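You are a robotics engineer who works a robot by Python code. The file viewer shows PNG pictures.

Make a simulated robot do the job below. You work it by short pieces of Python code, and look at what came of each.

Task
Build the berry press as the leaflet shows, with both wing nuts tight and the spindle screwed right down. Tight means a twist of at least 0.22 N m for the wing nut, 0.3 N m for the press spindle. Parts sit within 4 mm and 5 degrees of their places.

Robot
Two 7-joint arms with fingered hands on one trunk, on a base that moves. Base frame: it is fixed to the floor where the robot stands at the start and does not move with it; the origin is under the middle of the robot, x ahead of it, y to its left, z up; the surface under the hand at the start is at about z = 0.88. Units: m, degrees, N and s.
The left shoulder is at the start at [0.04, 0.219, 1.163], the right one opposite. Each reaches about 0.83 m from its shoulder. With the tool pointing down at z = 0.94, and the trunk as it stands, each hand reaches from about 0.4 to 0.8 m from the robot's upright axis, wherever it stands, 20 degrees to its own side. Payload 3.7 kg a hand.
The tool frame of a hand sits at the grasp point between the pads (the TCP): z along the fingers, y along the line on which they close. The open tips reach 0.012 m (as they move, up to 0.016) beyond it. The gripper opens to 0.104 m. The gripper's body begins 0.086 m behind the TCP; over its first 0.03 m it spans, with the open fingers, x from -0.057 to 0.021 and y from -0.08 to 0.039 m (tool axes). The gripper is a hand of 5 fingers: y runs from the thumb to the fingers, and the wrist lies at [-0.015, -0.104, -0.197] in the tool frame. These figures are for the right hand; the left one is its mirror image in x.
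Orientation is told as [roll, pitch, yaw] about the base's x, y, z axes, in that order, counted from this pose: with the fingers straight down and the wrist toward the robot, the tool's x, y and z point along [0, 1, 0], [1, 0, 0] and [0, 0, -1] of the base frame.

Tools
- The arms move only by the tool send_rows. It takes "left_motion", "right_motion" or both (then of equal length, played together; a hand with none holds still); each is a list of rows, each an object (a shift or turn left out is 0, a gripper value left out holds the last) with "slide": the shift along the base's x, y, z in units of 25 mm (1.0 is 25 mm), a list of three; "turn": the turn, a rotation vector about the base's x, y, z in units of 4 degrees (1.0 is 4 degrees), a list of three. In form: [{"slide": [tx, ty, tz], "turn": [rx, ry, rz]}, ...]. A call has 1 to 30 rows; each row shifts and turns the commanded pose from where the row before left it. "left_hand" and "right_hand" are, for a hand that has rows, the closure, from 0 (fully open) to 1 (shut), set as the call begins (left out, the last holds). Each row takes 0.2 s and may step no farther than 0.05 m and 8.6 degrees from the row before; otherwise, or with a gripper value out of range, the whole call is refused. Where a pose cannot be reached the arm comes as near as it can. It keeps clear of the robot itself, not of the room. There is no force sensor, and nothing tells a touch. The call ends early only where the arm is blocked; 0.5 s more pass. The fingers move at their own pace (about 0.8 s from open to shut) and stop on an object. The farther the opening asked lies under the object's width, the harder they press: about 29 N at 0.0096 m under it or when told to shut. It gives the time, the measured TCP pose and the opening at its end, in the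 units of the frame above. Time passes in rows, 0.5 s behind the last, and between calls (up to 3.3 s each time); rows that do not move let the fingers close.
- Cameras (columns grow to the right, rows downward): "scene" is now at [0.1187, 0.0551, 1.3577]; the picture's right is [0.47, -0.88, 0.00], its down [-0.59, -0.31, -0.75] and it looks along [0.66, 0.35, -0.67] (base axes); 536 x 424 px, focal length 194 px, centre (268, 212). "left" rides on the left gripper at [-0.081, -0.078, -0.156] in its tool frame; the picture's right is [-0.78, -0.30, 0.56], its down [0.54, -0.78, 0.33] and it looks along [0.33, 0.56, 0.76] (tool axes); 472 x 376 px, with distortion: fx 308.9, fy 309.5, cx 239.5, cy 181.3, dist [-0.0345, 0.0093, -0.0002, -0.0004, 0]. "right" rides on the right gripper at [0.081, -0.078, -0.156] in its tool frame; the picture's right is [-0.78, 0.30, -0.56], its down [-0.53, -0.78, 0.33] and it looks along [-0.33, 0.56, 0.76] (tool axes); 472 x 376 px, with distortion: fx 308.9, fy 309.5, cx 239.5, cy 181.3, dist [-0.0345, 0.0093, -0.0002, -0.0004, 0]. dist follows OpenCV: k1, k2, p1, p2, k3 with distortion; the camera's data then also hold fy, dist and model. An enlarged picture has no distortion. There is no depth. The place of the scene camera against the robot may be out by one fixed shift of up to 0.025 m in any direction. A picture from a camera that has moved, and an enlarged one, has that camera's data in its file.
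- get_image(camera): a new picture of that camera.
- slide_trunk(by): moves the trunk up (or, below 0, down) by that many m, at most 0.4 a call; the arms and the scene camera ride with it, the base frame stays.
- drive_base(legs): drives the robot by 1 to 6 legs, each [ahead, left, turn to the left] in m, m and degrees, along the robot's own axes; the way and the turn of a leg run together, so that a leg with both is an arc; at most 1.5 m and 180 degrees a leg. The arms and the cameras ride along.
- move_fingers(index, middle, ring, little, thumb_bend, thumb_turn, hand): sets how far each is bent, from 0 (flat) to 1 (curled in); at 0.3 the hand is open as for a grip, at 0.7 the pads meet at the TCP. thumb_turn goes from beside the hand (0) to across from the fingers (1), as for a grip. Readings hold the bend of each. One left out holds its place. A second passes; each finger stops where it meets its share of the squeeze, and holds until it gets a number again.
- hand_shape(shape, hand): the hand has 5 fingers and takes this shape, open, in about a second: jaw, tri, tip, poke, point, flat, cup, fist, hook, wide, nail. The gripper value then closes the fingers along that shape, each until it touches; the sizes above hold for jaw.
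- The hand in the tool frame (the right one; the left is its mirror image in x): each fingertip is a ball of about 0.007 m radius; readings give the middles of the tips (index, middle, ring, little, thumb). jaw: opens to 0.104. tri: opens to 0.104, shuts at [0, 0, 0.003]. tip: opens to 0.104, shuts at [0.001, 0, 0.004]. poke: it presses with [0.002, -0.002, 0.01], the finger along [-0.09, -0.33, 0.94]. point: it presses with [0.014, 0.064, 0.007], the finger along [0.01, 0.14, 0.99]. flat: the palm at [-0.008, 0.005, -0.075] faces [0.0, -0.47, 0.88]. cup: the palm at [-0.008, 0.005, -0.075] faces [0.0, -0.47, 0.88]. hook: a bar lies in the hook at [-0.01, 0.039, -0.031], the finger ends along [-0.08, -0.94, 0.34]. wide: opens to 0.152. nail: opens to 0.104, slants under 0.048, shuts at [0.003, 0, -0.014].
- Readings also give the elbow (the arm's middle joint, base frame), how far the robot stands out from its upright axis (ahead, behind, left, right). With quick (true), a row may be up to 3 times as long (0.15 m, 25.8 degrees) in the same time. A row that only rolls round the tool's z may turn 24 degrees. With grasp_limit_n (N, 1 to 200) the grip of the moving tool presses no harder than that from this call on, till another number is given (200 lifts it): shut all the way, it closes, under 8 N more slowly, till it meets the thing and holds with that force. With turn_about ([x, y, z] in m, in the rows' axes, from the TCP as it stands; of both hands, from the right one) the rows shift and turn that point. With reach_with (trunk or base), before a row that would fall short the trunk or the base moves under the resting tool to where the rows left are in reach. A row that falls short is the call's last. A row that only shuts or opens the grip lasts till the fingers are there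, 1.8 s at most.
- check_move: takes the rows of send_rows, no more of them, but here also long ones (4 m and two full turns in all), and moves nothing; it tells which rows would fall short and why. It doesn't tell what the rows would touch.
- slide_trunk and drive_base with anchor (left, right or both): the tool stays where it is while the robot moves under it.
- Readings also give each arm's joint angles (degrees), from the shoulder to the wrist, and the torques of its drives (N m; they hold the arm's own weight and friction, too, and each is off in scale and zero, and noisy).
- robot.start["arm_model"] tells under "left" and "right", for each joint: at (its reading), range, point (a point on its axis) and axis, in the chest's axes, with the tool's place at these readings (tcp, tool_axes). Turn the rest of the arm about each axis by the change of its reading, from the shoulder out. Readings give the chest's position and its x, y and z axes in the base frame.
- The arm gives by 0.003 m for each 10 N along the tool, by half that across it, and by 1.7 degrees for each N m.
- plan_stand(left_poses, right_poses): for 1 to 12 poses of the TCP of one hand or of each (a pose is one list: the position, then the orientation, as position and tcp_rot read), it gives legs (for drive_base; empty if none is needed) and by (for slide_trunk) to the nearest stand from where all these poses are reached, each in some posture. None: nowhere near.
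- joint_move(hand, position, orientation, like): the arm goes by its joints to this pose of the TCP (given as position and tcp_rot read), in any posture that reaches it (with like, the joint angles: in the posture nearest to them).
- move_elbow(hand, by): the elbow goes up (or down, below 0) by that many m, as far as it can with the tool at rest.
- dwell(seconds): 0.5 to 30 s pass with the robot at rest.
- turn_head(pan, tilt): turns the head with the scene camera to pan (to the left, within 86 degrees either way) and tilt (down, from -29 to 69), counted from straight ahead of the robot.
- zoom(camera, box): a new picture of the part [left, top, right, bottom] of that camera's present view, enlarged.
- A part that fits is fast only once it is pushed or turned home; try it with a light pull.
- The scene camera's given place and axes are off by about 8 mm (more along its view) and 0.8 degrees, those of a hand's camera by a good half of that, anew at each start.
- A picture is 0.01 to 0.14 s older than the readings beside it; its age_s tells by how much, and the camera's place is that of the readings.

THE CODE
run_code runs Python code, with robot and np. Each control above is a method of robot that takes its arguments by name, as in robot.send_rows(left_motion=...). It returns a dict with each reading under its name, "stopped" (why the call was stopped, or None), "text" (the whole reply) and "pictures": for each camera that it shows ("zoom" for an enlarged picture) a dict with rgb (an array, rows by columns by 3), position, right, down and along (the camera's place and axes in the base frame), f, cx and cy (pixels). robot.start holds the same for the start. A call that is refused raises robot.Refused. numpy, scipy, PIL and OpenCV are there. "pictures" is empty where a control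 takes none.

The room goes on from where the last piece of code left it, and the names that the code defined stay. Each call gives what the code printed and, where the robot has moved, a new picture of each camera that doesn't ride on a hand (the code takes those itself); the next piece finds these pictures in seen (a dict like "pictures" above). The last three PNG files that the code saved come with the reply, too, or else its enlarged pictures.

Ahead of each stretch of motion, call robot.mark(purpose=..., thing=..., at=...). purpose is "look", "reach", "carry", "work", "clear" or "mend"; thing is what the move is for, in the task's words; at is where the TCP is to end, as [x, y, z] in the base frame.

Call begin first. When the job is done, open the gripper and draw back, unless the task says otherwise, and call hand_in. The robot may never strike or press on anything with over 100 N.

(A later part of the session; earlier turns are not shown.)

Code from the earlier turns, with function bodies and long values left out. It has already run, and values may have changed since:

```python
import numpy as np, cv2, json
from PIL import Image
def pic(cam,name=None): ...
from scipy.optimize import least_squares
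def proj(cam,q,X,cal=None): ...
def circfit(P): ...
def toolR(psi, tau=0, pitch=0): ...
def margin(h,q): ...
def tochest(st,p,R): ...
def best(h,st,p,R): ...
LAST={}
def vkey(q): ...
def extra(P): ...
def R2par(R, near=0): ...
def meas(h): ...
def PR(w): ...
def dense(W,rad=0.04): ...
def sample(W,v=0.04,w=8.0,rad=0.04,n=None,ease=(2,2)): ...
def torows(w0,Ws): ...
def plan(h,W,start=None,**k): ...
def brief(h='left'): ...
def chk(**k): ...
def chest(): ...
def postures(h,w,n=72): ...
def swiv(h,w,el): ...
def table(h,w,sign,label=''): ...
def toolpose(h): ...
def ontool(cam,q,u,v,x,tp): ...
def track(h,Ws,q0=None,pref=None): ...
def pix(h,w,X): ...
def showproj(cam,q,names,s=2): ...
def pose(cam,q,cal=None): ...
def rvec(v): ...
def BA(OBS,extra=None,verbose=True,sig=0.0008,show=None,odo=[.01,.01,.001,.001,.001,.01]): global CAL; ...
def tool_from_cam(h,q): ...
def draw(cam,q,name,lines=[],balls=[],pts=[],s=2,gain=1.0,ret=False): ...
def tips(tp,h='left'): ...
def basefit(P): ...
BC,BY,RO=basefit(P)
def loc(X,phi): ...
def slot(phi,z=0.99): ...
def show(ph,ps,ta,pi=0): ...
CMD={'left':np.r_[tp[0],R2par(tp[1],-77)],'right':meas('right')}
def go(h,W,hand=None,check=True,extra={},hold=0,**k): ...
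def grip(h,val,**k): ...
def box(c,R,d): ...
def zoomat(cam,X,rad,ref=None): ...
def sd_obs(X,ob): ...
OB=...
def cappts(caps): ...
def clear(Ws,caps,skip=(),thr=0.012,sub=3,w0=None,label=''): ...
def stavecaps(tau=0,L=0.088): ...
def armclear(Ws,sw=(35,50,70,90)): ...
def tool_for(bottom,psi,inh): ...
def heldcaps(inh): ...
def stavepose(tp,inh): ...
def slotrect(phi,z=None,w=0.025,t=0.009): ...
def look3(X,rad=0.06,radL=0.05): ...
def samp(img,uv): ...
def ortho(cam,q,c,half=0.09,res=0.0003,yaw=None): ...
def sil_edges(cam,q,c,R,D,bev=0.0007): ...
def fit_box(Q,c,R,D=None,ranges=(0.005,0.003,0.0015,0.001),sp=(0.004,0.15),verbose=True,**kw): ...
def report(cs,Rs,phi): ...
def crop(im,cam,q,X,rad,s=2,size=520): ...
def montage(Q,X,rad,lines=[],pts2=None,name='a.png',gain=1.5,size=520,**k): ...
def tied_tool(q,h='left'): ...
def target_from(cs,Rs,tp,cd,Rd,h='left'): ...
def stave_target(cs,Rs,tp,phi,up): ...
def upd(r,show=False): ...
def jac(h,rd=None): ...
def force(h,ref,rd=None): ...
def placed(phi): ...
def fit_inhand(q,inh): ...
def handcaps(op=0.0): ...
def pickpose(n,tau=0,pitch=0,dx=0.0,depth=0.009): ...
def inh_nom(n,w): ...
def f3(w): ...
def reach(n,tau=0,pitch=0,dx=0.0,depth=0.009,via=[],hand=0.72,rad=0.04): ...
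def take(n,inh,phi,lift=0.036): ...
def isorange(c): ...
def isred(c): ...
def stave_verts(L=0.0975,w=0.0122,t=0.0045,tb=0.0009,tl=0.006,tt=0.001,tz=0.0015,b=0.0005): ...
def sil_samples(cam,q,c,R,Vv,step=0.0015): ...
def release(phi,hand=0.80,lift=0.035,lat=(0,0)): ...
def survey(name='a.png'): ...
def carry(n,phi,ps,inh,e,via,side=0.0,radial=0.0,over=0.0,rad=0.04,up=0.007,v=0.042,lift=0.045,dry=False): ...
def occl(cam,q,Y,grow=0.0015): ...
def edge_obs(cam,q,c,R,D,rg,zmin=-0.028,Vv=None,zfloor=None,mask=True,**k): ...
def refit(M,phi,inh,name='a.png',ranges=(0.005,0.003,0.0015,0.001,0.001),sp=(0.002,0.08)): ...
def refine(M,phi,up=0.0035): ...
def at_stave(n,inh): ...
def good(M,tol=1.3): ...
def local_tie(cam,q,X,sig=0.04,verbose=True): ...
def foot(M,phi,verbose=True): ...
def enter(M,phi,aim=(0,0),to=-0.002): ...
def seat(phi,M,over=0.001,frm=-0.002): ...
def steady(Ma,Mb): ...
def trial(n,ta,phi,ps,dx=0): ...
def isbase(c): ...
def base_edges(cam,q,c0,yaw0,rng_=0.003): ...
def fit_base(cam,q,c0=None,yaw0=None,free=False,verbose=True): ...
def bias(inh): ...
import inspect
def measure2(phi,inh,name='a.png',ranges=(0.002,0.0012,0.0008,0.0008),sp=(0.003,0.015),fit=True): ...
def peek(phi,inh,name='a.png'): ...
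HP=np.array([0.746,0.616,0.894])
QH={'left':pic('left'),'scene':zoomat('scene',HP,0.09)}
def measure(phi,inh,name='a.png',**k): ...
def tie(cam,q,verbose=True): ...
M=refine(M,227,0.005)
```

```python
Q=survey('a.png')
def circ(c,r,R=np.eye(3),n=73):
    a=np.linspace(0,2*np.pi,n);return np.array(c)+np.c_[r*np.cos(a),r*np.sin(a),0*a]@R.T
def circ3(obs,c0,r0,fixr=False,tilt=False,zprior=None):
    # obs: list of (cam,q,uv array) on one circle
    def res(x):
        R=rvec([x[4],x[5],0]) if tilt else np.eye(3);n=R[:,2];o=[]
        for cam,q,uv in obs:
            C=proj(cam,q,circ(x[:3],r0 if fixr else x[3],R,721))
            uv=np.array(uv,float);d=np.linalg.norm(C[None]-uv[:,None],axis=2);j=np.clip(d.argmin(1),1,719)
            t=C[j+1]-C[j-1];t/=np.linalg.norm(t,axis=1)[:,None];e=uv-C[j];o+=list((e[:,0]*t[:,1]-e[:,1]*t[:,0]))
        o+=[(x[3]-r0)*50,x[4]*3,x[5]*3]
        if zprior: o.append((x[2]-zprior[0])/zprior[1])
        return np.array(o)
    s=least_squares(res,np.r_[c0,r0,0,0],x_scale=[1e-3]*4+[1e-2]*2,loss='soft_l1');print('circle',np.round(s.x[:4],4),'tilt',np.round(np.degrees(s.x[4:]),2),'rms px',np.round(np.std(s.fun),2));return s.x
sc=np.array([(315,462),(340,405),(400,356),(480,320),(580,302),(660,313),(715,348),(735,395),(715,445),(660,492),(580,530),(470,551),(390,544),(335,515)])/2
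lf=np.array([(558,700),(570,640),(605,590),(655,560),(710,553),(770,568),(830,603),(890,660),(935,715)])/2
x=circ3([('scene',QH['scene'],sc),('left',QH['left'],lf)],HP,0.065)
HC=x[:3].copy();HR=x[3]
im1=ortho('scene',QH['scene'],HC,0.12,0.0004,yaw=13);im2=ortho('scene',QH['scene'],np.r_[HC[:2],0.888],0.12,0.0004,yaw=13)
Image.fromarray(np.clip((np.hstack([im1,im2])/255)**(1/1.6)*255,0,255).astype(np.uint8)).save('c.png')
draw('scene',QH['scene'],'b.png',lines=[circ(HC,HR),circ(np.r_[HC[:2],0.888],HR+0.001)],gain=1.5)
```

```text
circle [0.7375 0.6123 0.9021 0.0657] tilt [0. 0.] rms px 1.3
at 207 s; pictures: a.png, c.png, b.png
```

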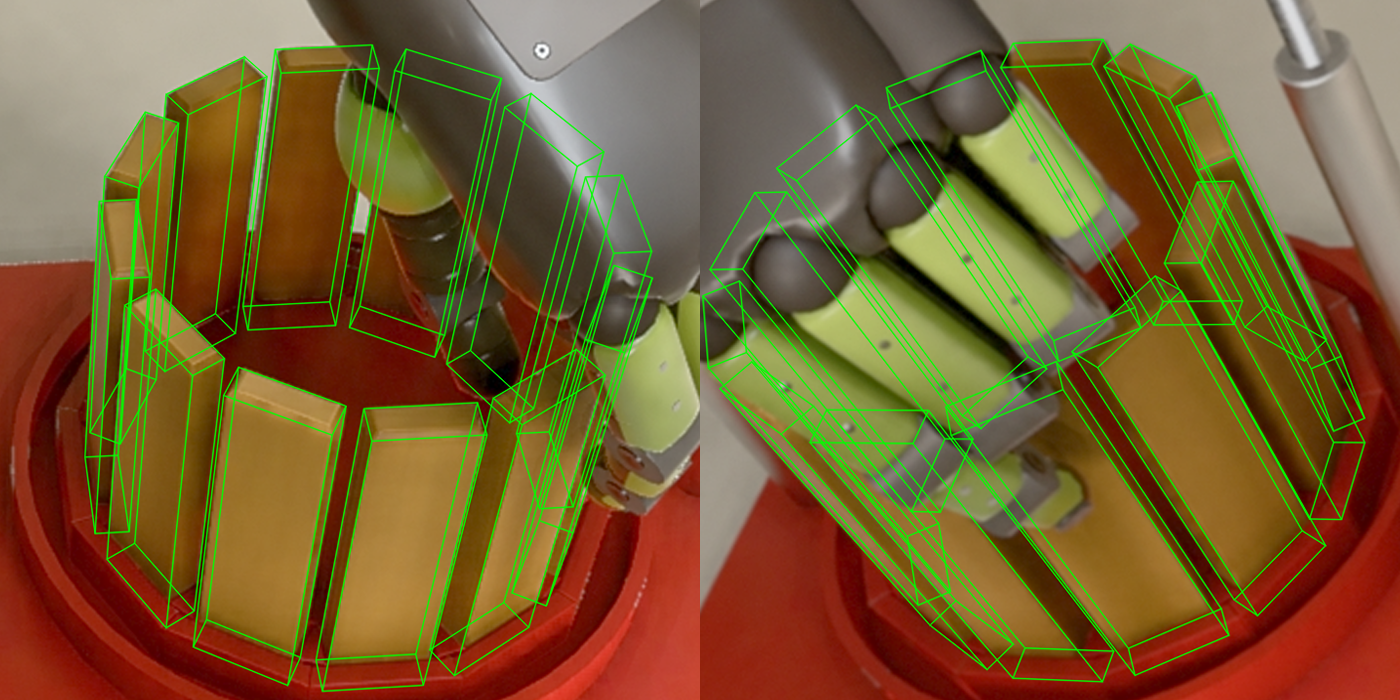

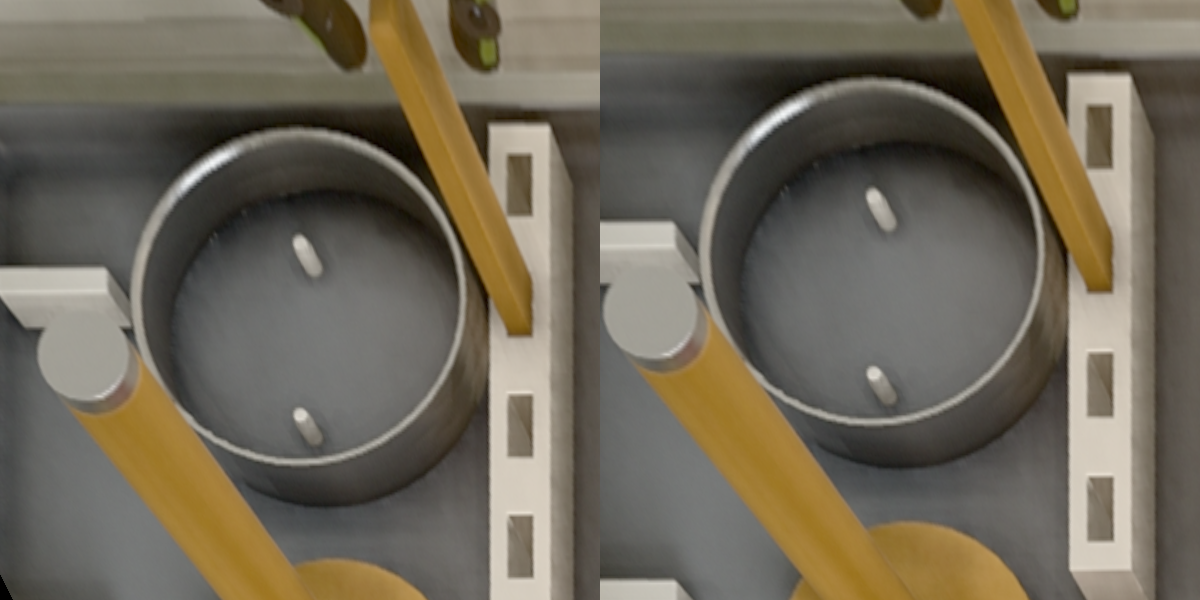

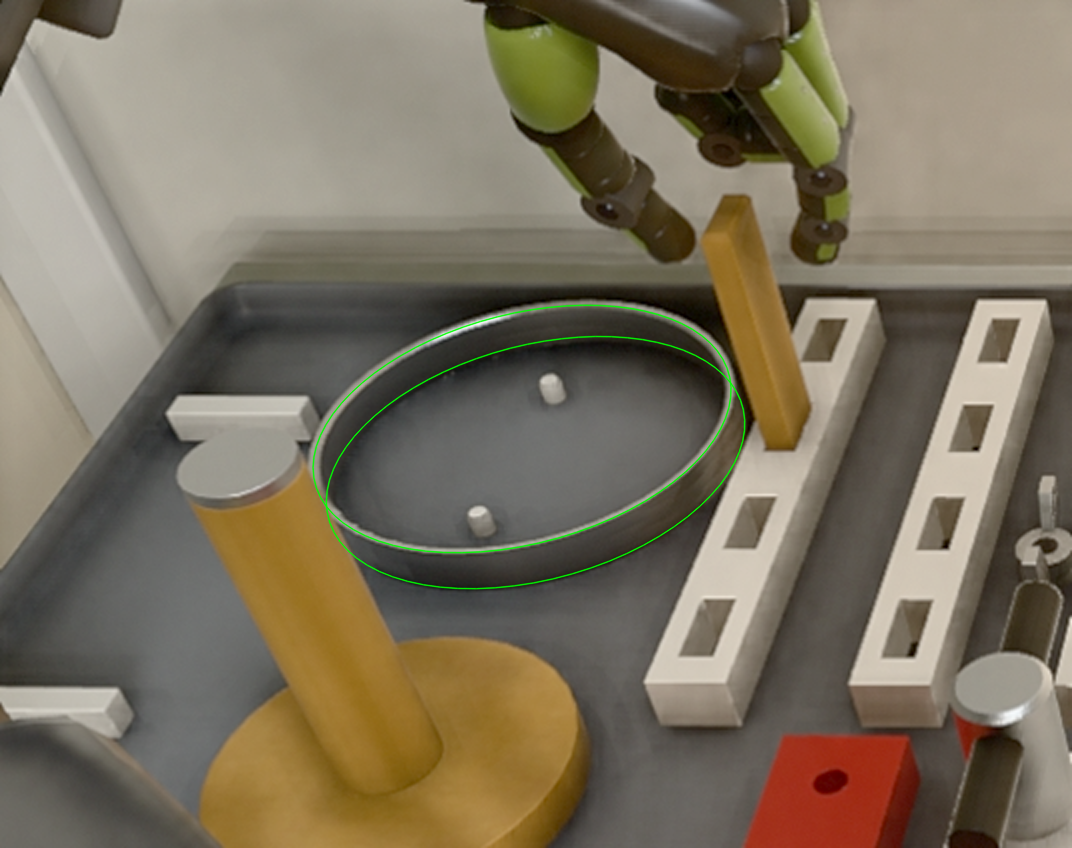

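```python
w0=CMD['left'].copy()
wh=np.r_[HC[:2],0.95,55,0,0]
W=[w0+[0,0,0.06,0,0,0],np.r_[0.62,0.16,1.115,-100,-6,0],np.r_[0.69,0.38,1.10,-30,0,0],np.r_[0.735,0.58,1.04,45,0,0],wh]
rows,Ws=plan('left',W,start=w0,rad=[0.025,0.06,0.08,0.04],v=0.045,ease=(2,3));print(len(rows))
clear(Ws,handcaps(0.012),w0=w0,thr=0.03)
print(chk(left_motion=rows[:30]))
for w in Ws[::3]: table('left',w,-1,'%.0f'%w[3])
table('left',wh-[0,0,0.062,0,0,0],-1,'grasp')
for ps in (0,-20,-40): table('left',np.r_[BC[:2],1.01,ps,0,0],-1,'basket %d'%ps)
armclear([wh-[0,0,0.062,0,0,0]],sw=(35,50,70,90))
```

```text
28
 near (mm,row,part): {'S-73': (29.6, 0.0, 12.0), 'S167': (28.6, 0.0, 11.0), 'S197': (16.9, 0.0, 12.0), 'S257': (14.0, 0.0, 12.0), 'S227': (9.6, 0.0, 2.0)}
every row is in reach
left fingertips at the last pose, as now bent (base frame): [[0.747, 0.627, 0.945], [0.727, 0.612, 0.999], [0.713, 0.621, 1.006], [0.702, 0.626, 1.012], [0.726, 0.596, 0.946]]
-132             .   .   4  17  29  29  29  12   .   .   .   .   . |   .   .   .   .   .   .   .  16  13   .   1   .   .
-118             .   .   1  14  26  30  30   .   .   .   .   .   . |   .   .   .   .   .   .  19  26  10   .   .   .   .
-95              .   .   1  13  26  34   .   .   .   .   .   .   2 |   .   .   .   .   .   .  34  27  12   .   .   .   .
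-71              .   .   2  15  27   .   .   .   .   .   .   .   4 |   .   .   .   .   7  33  33  32  18   .   .   .   .
-47              .   .   4  16  27   .   .   .   .   .   .   .   3 |   .   .   .   1  29  36  35  28  19   5   .   .   .
-23              .   .   7  18  18   .   .   .   .   .   .   .   2 |   .   .   .  12  30  35  31  25  18  11   .   .   .
0                .   1  10  19  16   .   .   .   .   .   .   .   2 |   .   .   .  17  30  33  30  25  19  13   7   0   .
24               4   6  12  19  19   .   .   .   .   .   .   .   5 |   .   .   .  15  28  34  32  28  23  17  11   6   0
48              15  14  16  20  26   5   .   .   .   .   .   0  12 |   .   .   .   8  26  34  37  36  32  27  21  16  10
55              24  23  24  27  31  19   .   .   .   .   .   7  19 |   .   .   .   5  20  26  37  40  39  36  30  25  19
grasp           33  32  32  35  38  29  12   .   .   .   .  12  12 |   .   .   .   4  12  12  16  29  45  43  38  32  26
basket 0         .   .   .   .   .   7   7   7   .   .   .   .   . |   .   .   .   .   .   .   .   7   7   7   .   .   .
basket -20       .   .   .   2   6   6   6   6   .   .   .   .   . |   .   .   .   .   .   .   .   6   6   6   0   .   .
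basket -40       .   .   3   9   9   9   9   .   .   .   .   .   . |   .   .   .   .   .   .   .   9   9   9   2   .   .
swivel 35 (np.float64(0.012), 'plunger', 0, 34)
swivel 50 (np.float64(0.015), 'plunger', 0, 49)
swivel 70 (np.float64(0.025), 'plunger', 0, 69)
swivel 90 (np.float64(0.037), 'plunger', 0, 89)
at 207 s; pictures: scene
```

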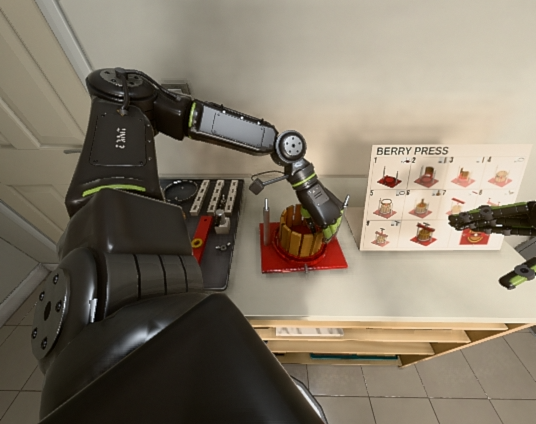

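```python
robot.mark(purpose='reach',thing='steel hoop',at=f3(np.r_[HC[:2],0.888]))
go('left',W,rad=[0.025,0.06,0.08,0.04],v=0.045,ease=(2,3))
r=upd(robot.hand_shape(shape='wide',hand='left'));print(LAST['left_fingertips'],LAST['left_opening'],LAST['left_elbow'],swiv('left',meas('left'),np.array(LAST['left_elbow'])));print({k:v for k,v in LAST.items() if 'bend' in k or 'finger' in k})
QH2={'left':pic('left'),'scene':zoomat('scene',HC+[0,0,0.05],0.13)}
tp=tool_from_cam('left',QH2['left']);TT=np.array(LAST['left_fingertips'])@tp[1].T+tp[0]
draw('left',QH2['left'],'a.png',lines=[circ(HC,HR)],balls=[(t,0.007) for t in TT],gain=1.3);draw('scene',QH2['scene'],'b.png',lines=[circ(HC,HR)],balls=[(t,0.007) for t in TT],gain=1.5)
Q=survey('c.png')
```

```text
left 28 rows t 213.5 at [ 0.737   0.6118  0.9502 54.8993 -0.2    -0.2   ] err mm/deg [-0.5 -0.5  0.2 -0.1 -0.2 -0.2] open 0.0245 
   q [-15.7, 57.1, 52.5, 81.2, 21.6, -88.6, 46.6] el [0.3879, 0.5042, 1.0478] tq [2.67, 16.23, 4.2, 3.69, -0.51, 0.48, 0.01]
[[-0.0046, 0.0806, -0.0117], [0.0125, 0.0816, -0.0123], [0.0281, 0.0781, -0.0143], [0.0451, 0.0685, -0.0286], [0.0015, -0.0818, -0.0127]] 0.1487 [0.3891, 0.5075, 1.0493] 46.50475427257427
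{'left_bend': [0.16, 0.17, 0.16, 0.16, 0.0, 1.0], 'left_fingertips': [[-0.0046, 0.0806, -0.0117], [0.0125, 0.0816, -0.0123], [0.0281, 0.0781, -0.0143], [0.0451, 0.0685, -0.0286], [0.0015, -0.0818, -0.0127]], 'right_bend': [0.3, 0.3, 0.3, 0.3, 0.3, 0.97], 'right_fingertips': [[0.0058, 0.058, 0.0031], [-0.0115, 0.0592, 0.0042], [-0.0275, 0.0583, 0.0009], [-0.0433, 0.0566, -0.0191], [0.0002, -0.0588, 0.0018]]}
at 214 s; pictures: scene, a.png, b.png, c.png
```

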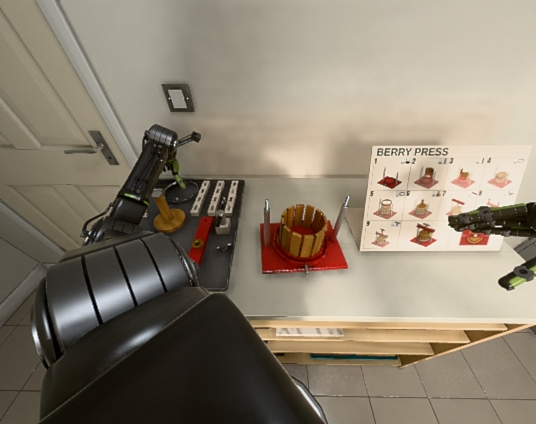

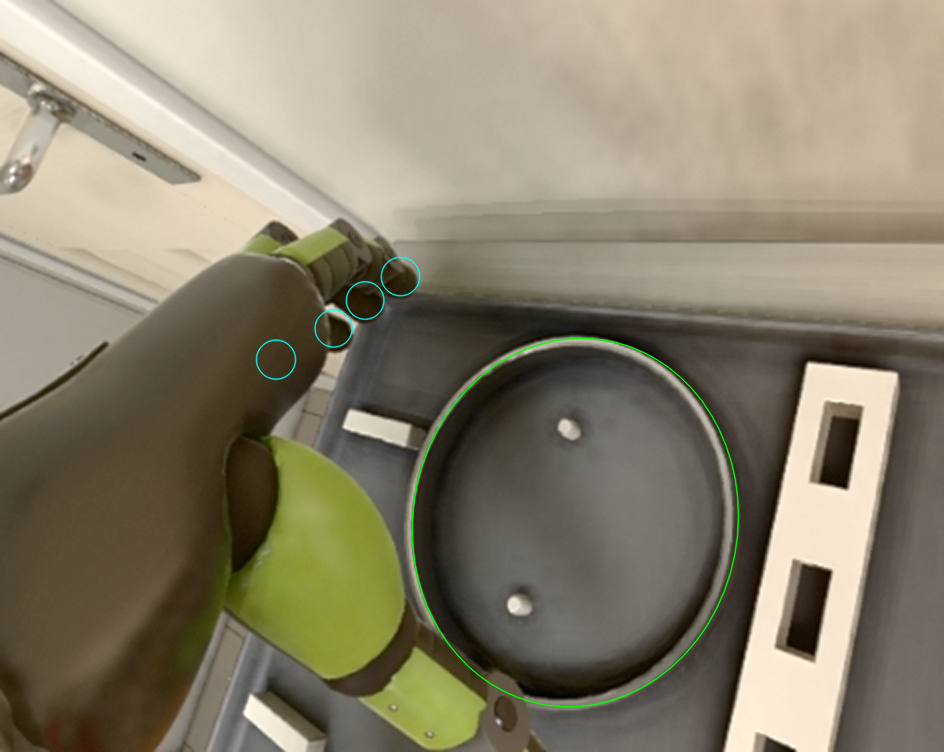

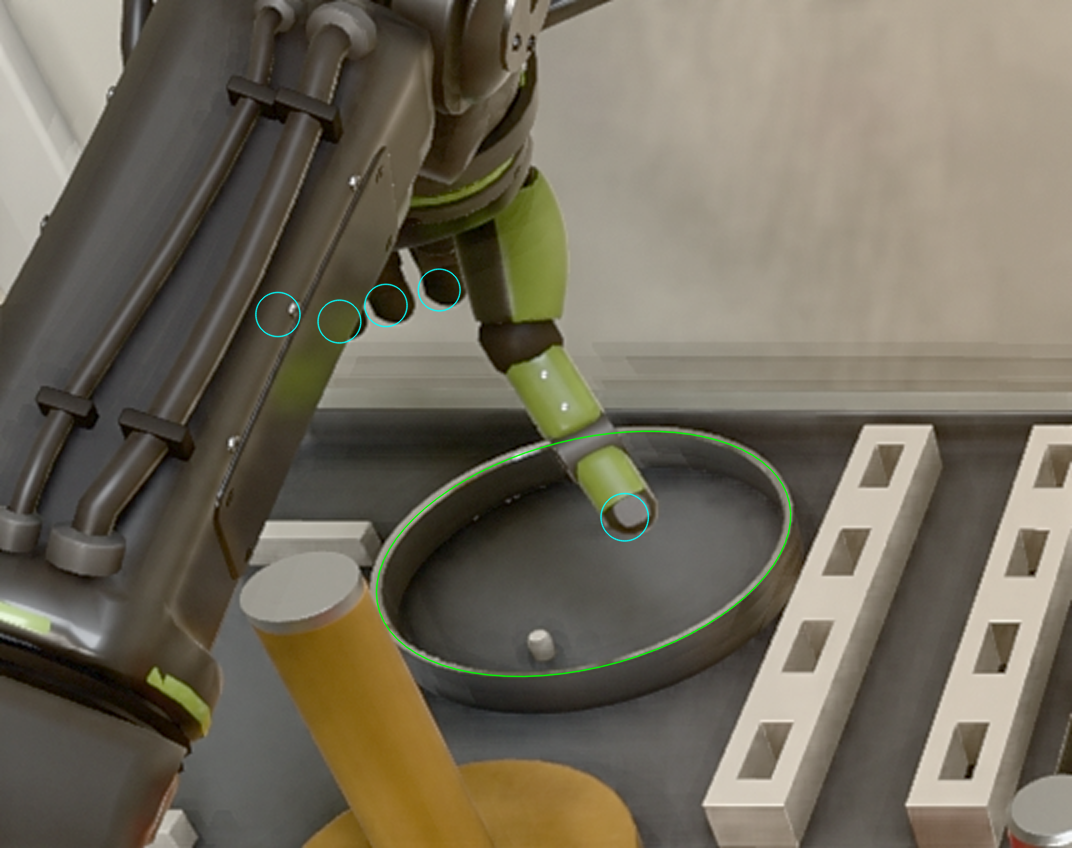

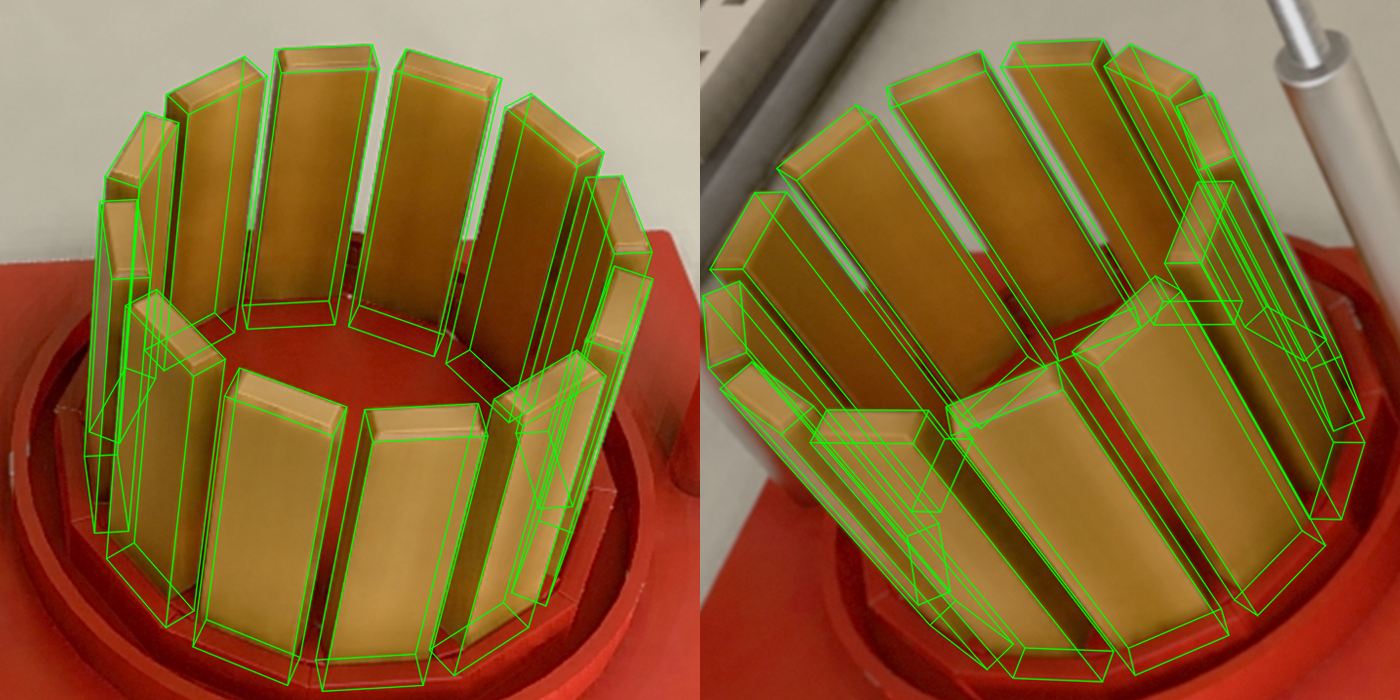

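```python
def ridge(cam,q,c,r,R=np.eye(3),rg=0.004,n=72,kind='bright',angs=None):
    # find bright rim line across the predicted circle
    g=q['rgb'].astype(float).mean(2);out=[];t=np.linspace(-rg,rg,41)
    for a in (np.linspace(0,2*np.pi,n,endpoint=False) if angs is None else np.radians(angs)):
        d=R@[np.cos(a),np.sin(a),0];uv=proj(cam,q,c+np.outer(r+t,d));v=samp(g,uv)
        if np.isnan(v).any(): continue
        j=np.argmax(v)
        if 3<j<37 and v[j]-max(v[:j].min(),v[j:].min())>18:
            th=(v[j]+max(v[:j].min(),v[j:].min()))/2;a0=j;b0=j
            while a0>0 and v[a0]>th:a0-=1
            while b0<40 and v[b0]>th:b0+=1
            out.append((uv[a0]+uv[b0])/2)
    return np.array(out)
ql=zoomat('left',HC,0.075);qs=QH2['scene']
ul=ridge('left',ql,HC,HR);us=ridge('scene',qs,HC,HR);print(len(ul),len(us))
x=circ3([('left',ql,ul)],HC,HR,zprior=(0.9021,0.0005));x2=circ3([('left',ql,ul),('scene',qs,us)],HC,HR,tilt=True)
print('in tool',np.round(tp[1].T@(x[:3]-tp[0]),4),'tp',tp[0],R2par(tp[1]) if 0 else '',CMD['left'])
draw('left',ql,'a.png',lines=[circ(x[:3],x[3])],gain=1.3)
```

```text
61 66
circle [0.7365 0.6141 0.9021 0.0651] tilt [0. 0.] rms px 0.98
circle [0.7366 0.613  0.9034 0.0645] tilt [ 0.64 -0.68] rms px 1.12
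in tool [-0.0004  0.0011  0.0482] tp [0.7357 0.6133 0.9503]  [ 0.7375  0.6123  0.95   55.      0.      0.    ]
at 214 s; pictures: a.png
```

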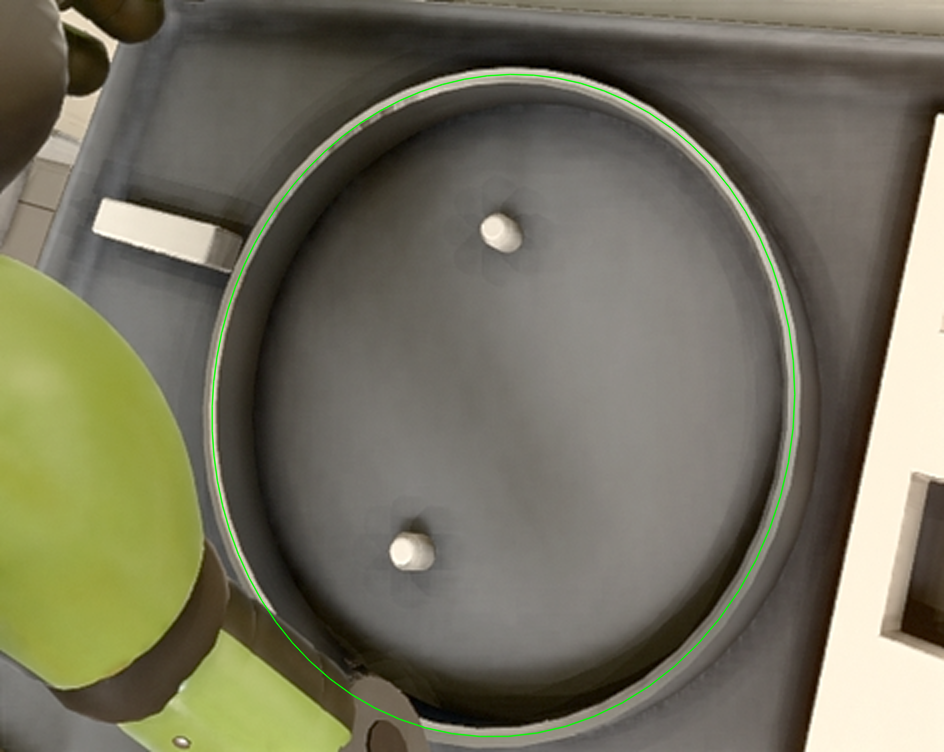

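```python
R0=PR(CMD['left'])[1];wg=CMD['left']+np.r_[R0@[-0.0060,0,0],0,0,0];wg[2]=0.8905
go('left',[wg+[0,0,0.03,0,0,0],wg],v=0.02,rad=0.015,ease=(1,3))
REF=dict(LAST)
def handpic(name='a.png',X=None,rad=0.1,lines=[],gain=1.4,cams=('left','scene')):
    Q={c:(pic(c) if c=='left' else zoomat(c,X,rad)) for c in cams};tp=tool_from_cam('left',Q['left']);TT=np.array(LAST['left_fingertips'])@tp[1].T+tp[0]
    ims=[draw(c,Q[c],None,lines=lines,balls=[(t,0.007) for t in TT],gain=gain,ret=True) for c in cams];h=min(i.shape[0] for i in ims)
    Image.fromarray(np.hstack([i[:h] for i in ims])).save(name);print('tips z',np.round(TT[:,2],4),'tp',np.round(tp[0],4));return Q,tp
HC=x[:3].copy();HR=0.065
Q,tp=handpic('a.png',HC,0.11,[circ(HC,HR)])
```

```text
left 6 rows t 216.0 at [ 0.742   0.6075  0.8902 54.7986 -0.4    -0.2   ] err mm/deg [-0.5 -1.4 -0.3 -0.2 -0.4 -0.2] open 0.1516 
   q [-15.1, 53.8, 46.3, 77.2, 20.0, -80.6, 50.0] el [0.3838, 0.4985, 1.0317] tq [3.28, 15.18, 4.03, 3.95, -0.68, 0.56, 0.1]
tips z [0.9045 0.9024 0.9066 0.9278 0.9048] tp [0.7412 0.6105 0.8892]
at 216 s; pictures: scene
```

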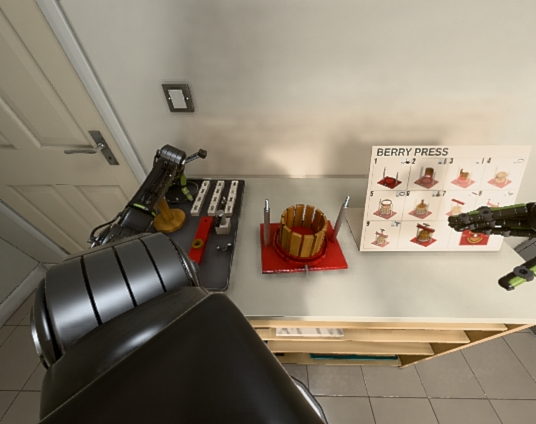

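View a.png

```text
The path a.png is not an absolute path, it should start with `/`. Maybe you meant /a.png?
```

```python
import os;print(os.getcwd())
Q,tp=handpic('d.png',HC,0.11,[circ(HC,HR)]);print(LAST['left_fingertips'],LAST['left_bend'])
```

```text
/workdir/runs/start0
tips z [0.9045 0.9024 0.9066 0.9278 0.9048] tp [0.7412 0.6105 0.8892]
[[-0.0062, 0.0821, -0.0155], [0.0106, 0.0838, -0.0133], [0.0276, 0.0832, -0.0173], [0.0461, 0.0777, -0.0384], [0.0002, -0.0828, -0.0155]] [0.14, 0.16, 0.13, 0.0, 0.0, 1.0]
at 216 s; pictures: none, as the robot has not moved
```

```python
def handpic(name='a.png',X=None,rad=0.1,lines=[],gain=1.4,cams=('left','scene'),H=640):
    Q={c:(pic(c) if c=='left' else zoomat(c,X,rad)) for c in cams};tp=tool_from_cam('left',Q['left']);TT=np.array(LAST['left_fingertips'])@tp[1].T+tp[0]
    ims=[draw(c,Q[c],None,lines=lines,balls=[(t,0.007) for t in TT],gain=gain,ret=True) for c in cams]
    ims=[cv2.resize(i,(int(i.shape[1]*H/i.shape[0]),H),interpolation=cv2.INTER_AREA) for i in ims]
    Image.fromarray(np.hstack(ims)).save(name);print('tips z',np.round(TT[:,2],4),'tp',np.round(tp[0],4));return Q,tp
Q,tp=handpic('a.png',HC,0.11,[circ(HC,HR)])
```

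```text
tips z [0.9045 0.9024 0.9066 0.9278 0.9048] tp [0.7412 0.6105 0.8892]
at 216 s; pictures: a.png
```

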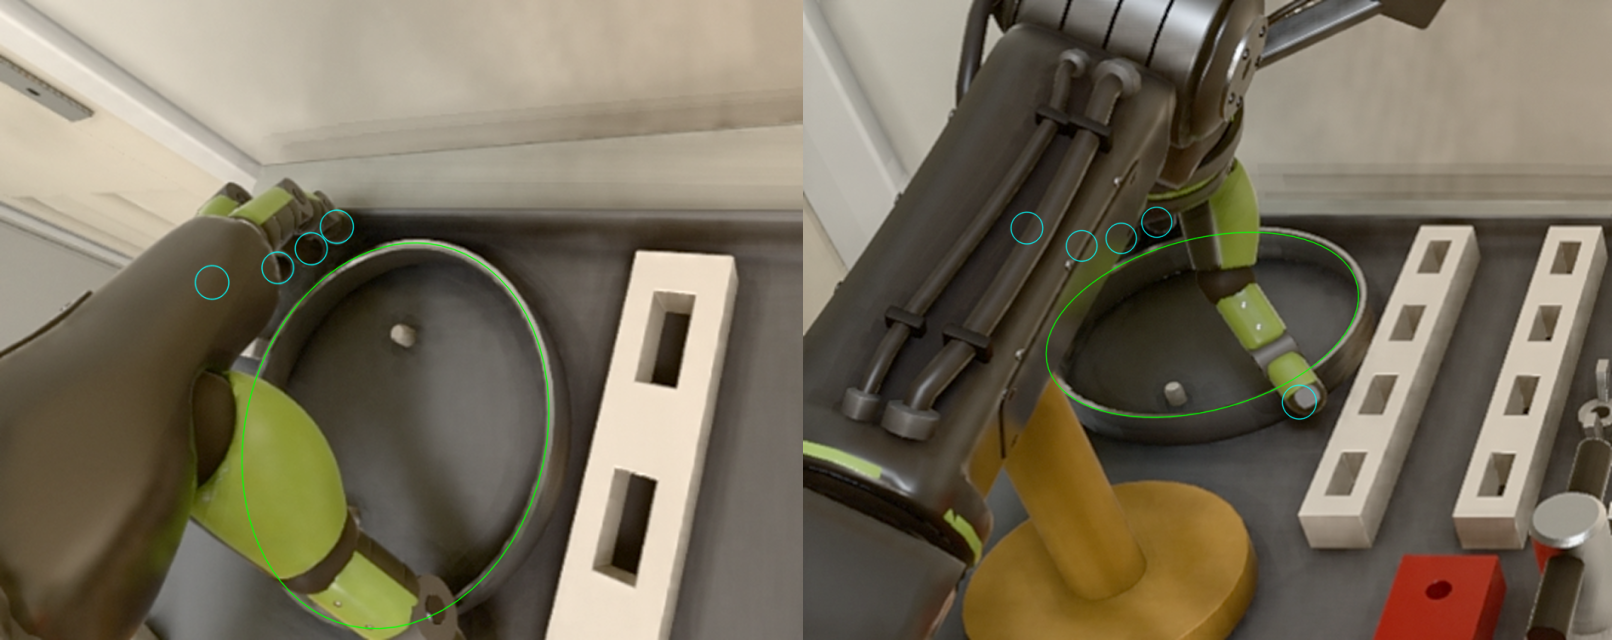

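```python
grip('left',0.2,grasp_limit_n=14);print(LAST['left_bend'],force('left',REF))
Q,tp=handpic('a.png',HC,0.11,[circ(HC,HR)])
```

```text
t 217.1 open 0.13 tips [[-0.0055, 0.0719, -0.005], [0.0102, 0.0714, -0.0035], [0.0281, 0.0697, -0.006], [0.0436, 0.0619, -0.0219], [-0.0014, -0.0734, -0.0056]] err [-2.2 -1.8 -0.3 -0.2 -0.4 -0.2]
[0.23, 0.23, 0.23, 0.24, 0.0, 1.0] [-0.4315 -0.1947 -1.2833]
tips z [0.8947 0.8933 0.8959 0.912  0.8955] tp [0.741  0.6095 0.8898]
at 217 s; pictures: scene, a.png
```

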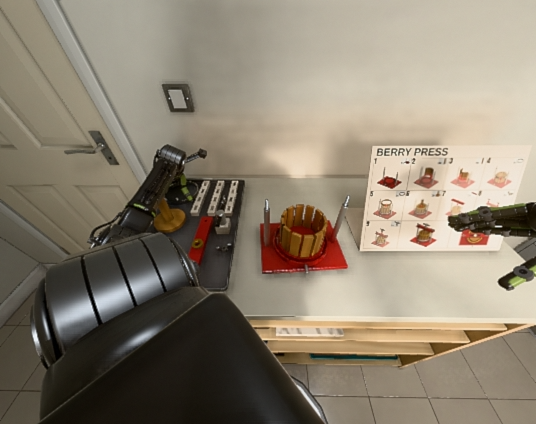

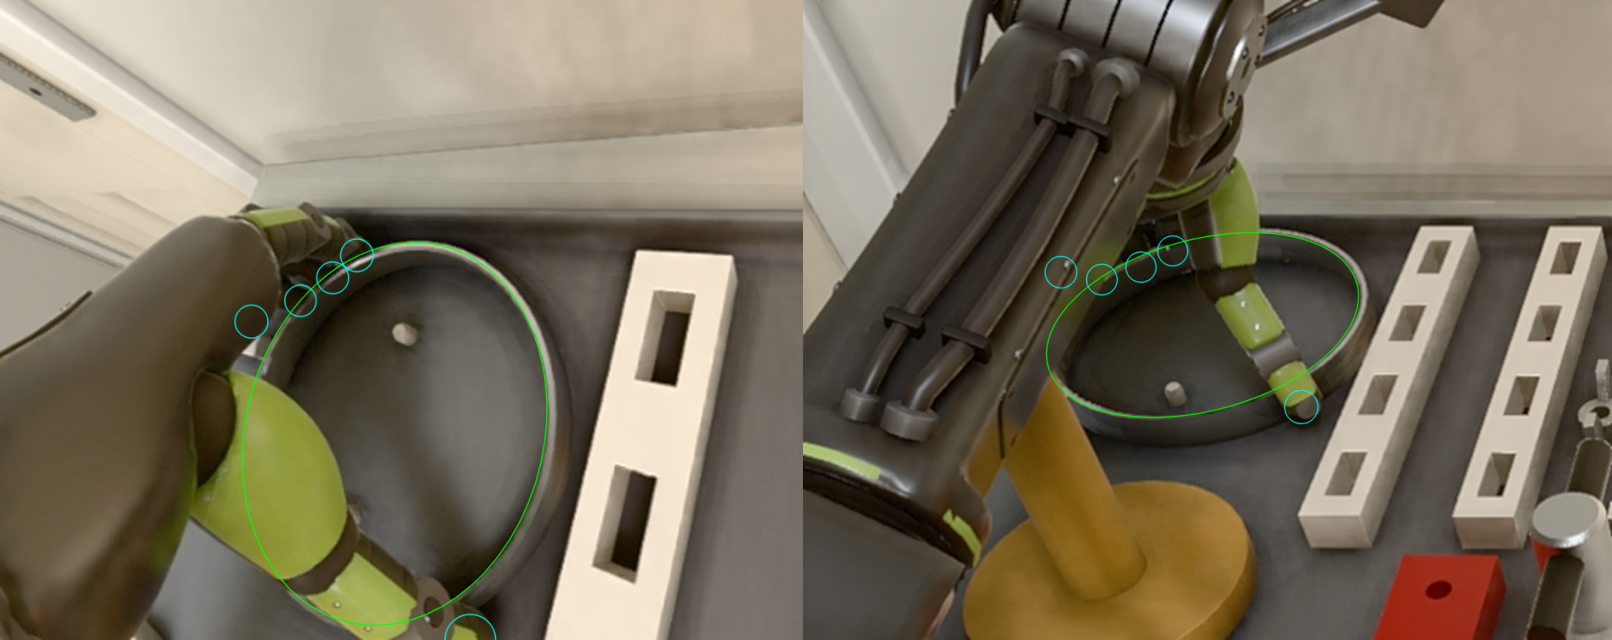

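```python
robot.mark(purpose='carry',thing='steel hoop',at=f3(np.r_[BC[:2],0.97]))
go('left',[CMD['left']+[0,0,0.03,0,0,0]],v=0.012,ease=(2,1));print(LAST['left_fingertips'])
Q,tp=handpic('a.png',HC+[0,0,0.03],0.11,[circ(HC+[0,0,0.03],HR)])
ql=zoomat('left',HC+[0,0,0.03],0.075);qs=Q['scene'];c0=HC+[0.001,-0.002,0.03]
ul=ridge('left',ql,c0,HR,rg=0.005);us=ridge('scene',qs,c0,HR,rg=0.005);print(len(ul),len(us))
x=circ3([('left',ql,ul),('scene',qs,us)],c0,HR,tilt=True,fixr=True)
print('in tool',np.round(tp[1].T@(x[:3]-tp[0]),4))
```

```text
left 5 rows t 218.4 at [ 0.741   0.6087  0.9188 54.7986 -0.4    -0.2   ] err mm/deg [-1.5 -0.2 -1.7 -0.2 -0.4 -0.2] open 0.1264 
   q [-15.2, 55.6, 48.8, 79.4, 20.9, -84.8, 48.8] el [0.3931, 0.5016, 1.0403] tq [2.94, 16.81, 4.92, 4.34, -0.64, 0.54, 0.06]
[[-0.0055, 0.0719, -0.005], [0.0102, 0.0714, -0.0035], [0.0275, 0.0693, -0.0053], [0.0439, 0.0578, -0.02], [-0.0004, -0.0709, -0.0054]]
tips z [0.9244 0.923  0.9249 0.9398 0.9251] tp [0.7409 0.6106 0.9196]
35 27
circle [0.7356 0.6109 0.9322 0.065 ] tilt [ 0.47 -1.71] rms px 1.78
in tool [ 0.0046 -0.0028 -0.0126]
at 218 s; pictures: scene, a.png
```

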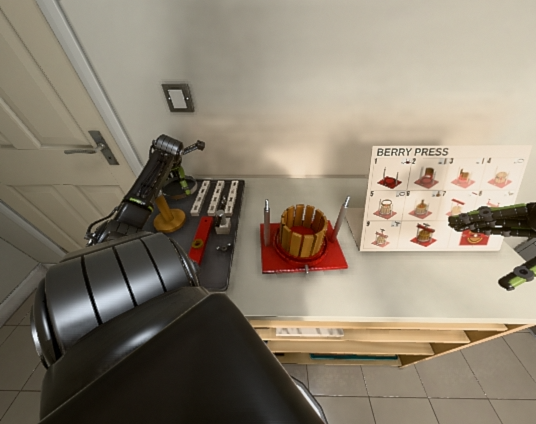

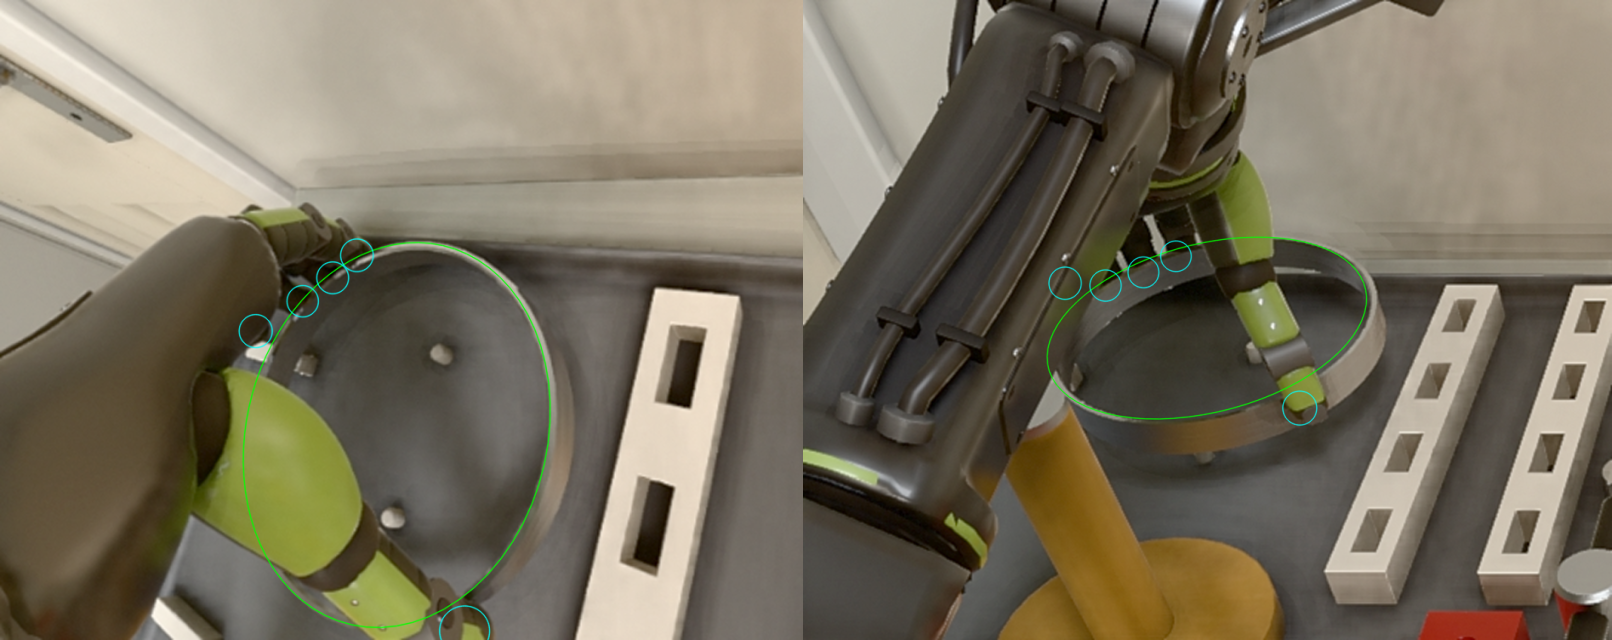

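```python
def widecaps(y=0.073):
    o=[]
    for xx,dz in ((-.006,0),(.011,0),(.028,-.002)):
        o+=[((xx,.026,-.078),(xx,.026+(y-.026)*.72,-.045),.009),((xx,.026+(y-.026)*.72,-.045),(xx,y,-.006+dz),.008)]
    o+=[((.047,.02,-.088),(.044,y-.012,-.022),.008),((0,-.029,-.088),(0,-.045,-.06),.016),((0,-.05,-.05),(0,-y,-.006),.009)]
    return o+handcaps()[13:]
def ringcaps(c,r,h):
    C=circ(c,r,n=25);return [(tuple(C[i]+[0,0,dz]),tuple(C[i+1]+[0,0,dz]),0.0015) for i in range(24) for dz in (0,h)]
HIN=tp[1].T@(x[:3]-tp[0])
def tool_at(X,ps,inh,tau=0,pitch=0): return np.r_[np.array(X)-toolR(ps,tau,pitch)@inh,ps,tau,pitch]
w0=CMD['left'].copy();w1=tool_at(np.r_[BC[:2],1.002+0.014+0.012],-35,HIN);print(w1)
W=[w0+[0,0,0.09,0,0,0],np.r_[0.68,0.36,1.125,10,0,0],w1+[0,0,0.105,0,0,0],w1]
rows,Ws=plan('left',W,start=w0,rad=[0.05,0.1,0.03],v=0.033,w=6,ease=(2,3));print(len(rows))
clear(Ws,widecaps(),w0=w0,thr=0.03);clear(Ws,ringcaps(HIN,0.065,0.014),w0=w0,thr=0.03)
print(chk(left_motion=rows[:30]))
for w in list(Ws[::4])+[w1,w1-[0,0,0.04,0,0,0]]: table('left',w,-1,'%.0f'%w[3])
armclear([w1-[0,0,0.04,0,0,0]],sw=(45,70,90))
```

```text
[  0.5962   0.1143   1.0154 -35.       0.       0.    ]
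25
 near (mm,row,part): {'table': (29.5, 0.0, 8.0), 'rackA': (23.8, 0.0, 8.0), 'S-43': (15.6, 25.0, 3.0), 'S-73': (24.5, 25.0, 1.0), 'S-13': (16.8, 25.0, 3.0), 'S137': (11.8, 25.0, 8.0), 'S167': (13.6, 25.0, 8.0)}
 near (mm,row,part): {'postL': (26.6, 22.7, 41.0), 'postR': (26.1, 22.7, 17.0), 'table': (29.6, 0.0, 1.0), 'rackA': (15.9, 0.0, 29.0), 'S-43': (10.7, 25.0, 11.0), 'S77': (10.7, 25.0, 43.0), 'S-73': (10.7, 25.0, 15.0), 'S-13': (10.7, 25.0, 7.0), 'S17': (10.7, 25.0, 3.0), 'S47': (10.7, 25.0, 47.0), 'S107': (10.7, 25.0, 39.0), 'S137': (10.7, 25.0, 35.0), 'S167': (10.7, 25.0, 31.0), 'S197': (10.7, 25.0, 31.0), 'S257': (10.7, 25.0, 19.0), 'S227': (10.7, 25.0, 27.0)}
every row is in reach
left fingertips at the last pose, as now bent (base frame): [[0.65, 0.067, 1.019], [0.66, 0.081, 1.018], [0.667, 0.097, 1.019], [0.667, 0.115, 1.035], [0.536, 0.154, 1.02]]
55              27  26  27  29  34  23   0   .   .   .   .  12  16 |   .   .   .   4  16  19  30  42  42  38  33  27  21
47              11  10  12  16  22   2   .   .   .   .   .   0  11 |   .   .   .   7  22  30  37  35  30  24  18  12   6
27               .   .   .   6  16   .   .   .   .   .   .   .   3 |   .   .   .   5  16  26  34  28  21  13   5   .   .
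6                .   .   .   1  12   .   .   .   .   .   .   .   . |   .   .   .   .  12  23  23  23  16   6   .   .   .
-16              .   .   .   .  12  14   .   .   .   .   .   .   . |   .   .   .   .   .  14  14  14  14   6   .   .   .
-35              .   .   .   2  11  11  11   .   .   .   .   .   . |   .   .   .   .   .   .  11  11  11  10   .   .   .
-35              .   .   0   8   8   8   8   .   .   .   .   .   . |   .   .   .   .   .   .   .   8   8   8   1   .   .
-35              .   .   0   8   8   8   8   .   .   .   .   .   . |   .   .   .   .   .   .   .   8   8   8   1   .   .
-35              .   0   7   9   9   9   9   2   .   .   .   .   . |   .   .   .   .   .   .   .   9   9   9   3   .   .
swivel 45 (np.float64(0.036), 'rodL', 0, 45)
swivel 70 (np.float64(0.051), 'rodL', 0, 70)
swivel 90 (np.float64(0.061), 'rodL', 0, 90)
at 218 s; pictures: scene
```

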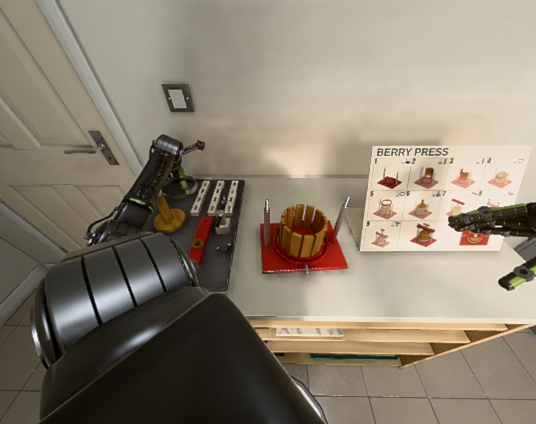

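```python
go('left',W,rad=[0.05,0.1,0.03],v=0.033,w=6,ease=(2,3));print(LAST['left_fingertips'])
STL=sum([box(*OB[k][1:]) for k in OB if k[0]=='S'],[])
def toprects():
    o=[]
    for k in OB:
        if k[0]=='S':
            c,R,d=OB[k][1:4];o.append((np.array([c+R@[a*d[0]/2,b*d[1]/2,0]+[0,0,d[2]/2] for a,b in ((1,1),(1,-1),(-1,-1),(-1,1),(1,1))]),(0,255,255)))
    return o
def ringviews(X,rad=0.095):
    Q={c:zoomat(c,X,rad) for c in ('left','scene','right')}
    for c in ('scene','right'): tie(c,Q[c])
    return Q
Q=ringviews(np.r_[BC[:2],1.01]);tp=tool_from_cam('left',Q['left']);hc=tp[0]+tp[1]@HIN;print(hc-np.r_[BC[:2],1.002])
for c,n in zip(Q,'abc'): draw(c,Q[c],n+'.png',lines=[circ(hc,HR)]+toprects(),gain=1.3)
```

```text
left 25 rows t 223.8 at [  0.5946   0.1133   1.0145 -35.1007  -0.1     -0.4   ] err mm/deg [-1.6 -1.  -0.9 -0.1 -0.1 -0.4] open 0.1257 
   q [-36.9, 105.4, 34.1, 135.9, 62.0, -59.8, 66.0] el [0.489, 0.4703, 1.2699] tq [8.15, 7.16, 5.69, -0.74, -0.7, 0.45, -0.03]
[[-0.007, 0.0707, -0.0059], [0.0103, 0.0723, -0.0027], [0.0271, 0.0679, -0.0052], [0.043, 0.0602, -0.0217], [-0.0001, -0.0709, -0.0053]]
[-0.0007  0.0001  0.0258]
at 224 s; pictures: scene, a.png, b.png, c.png
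```

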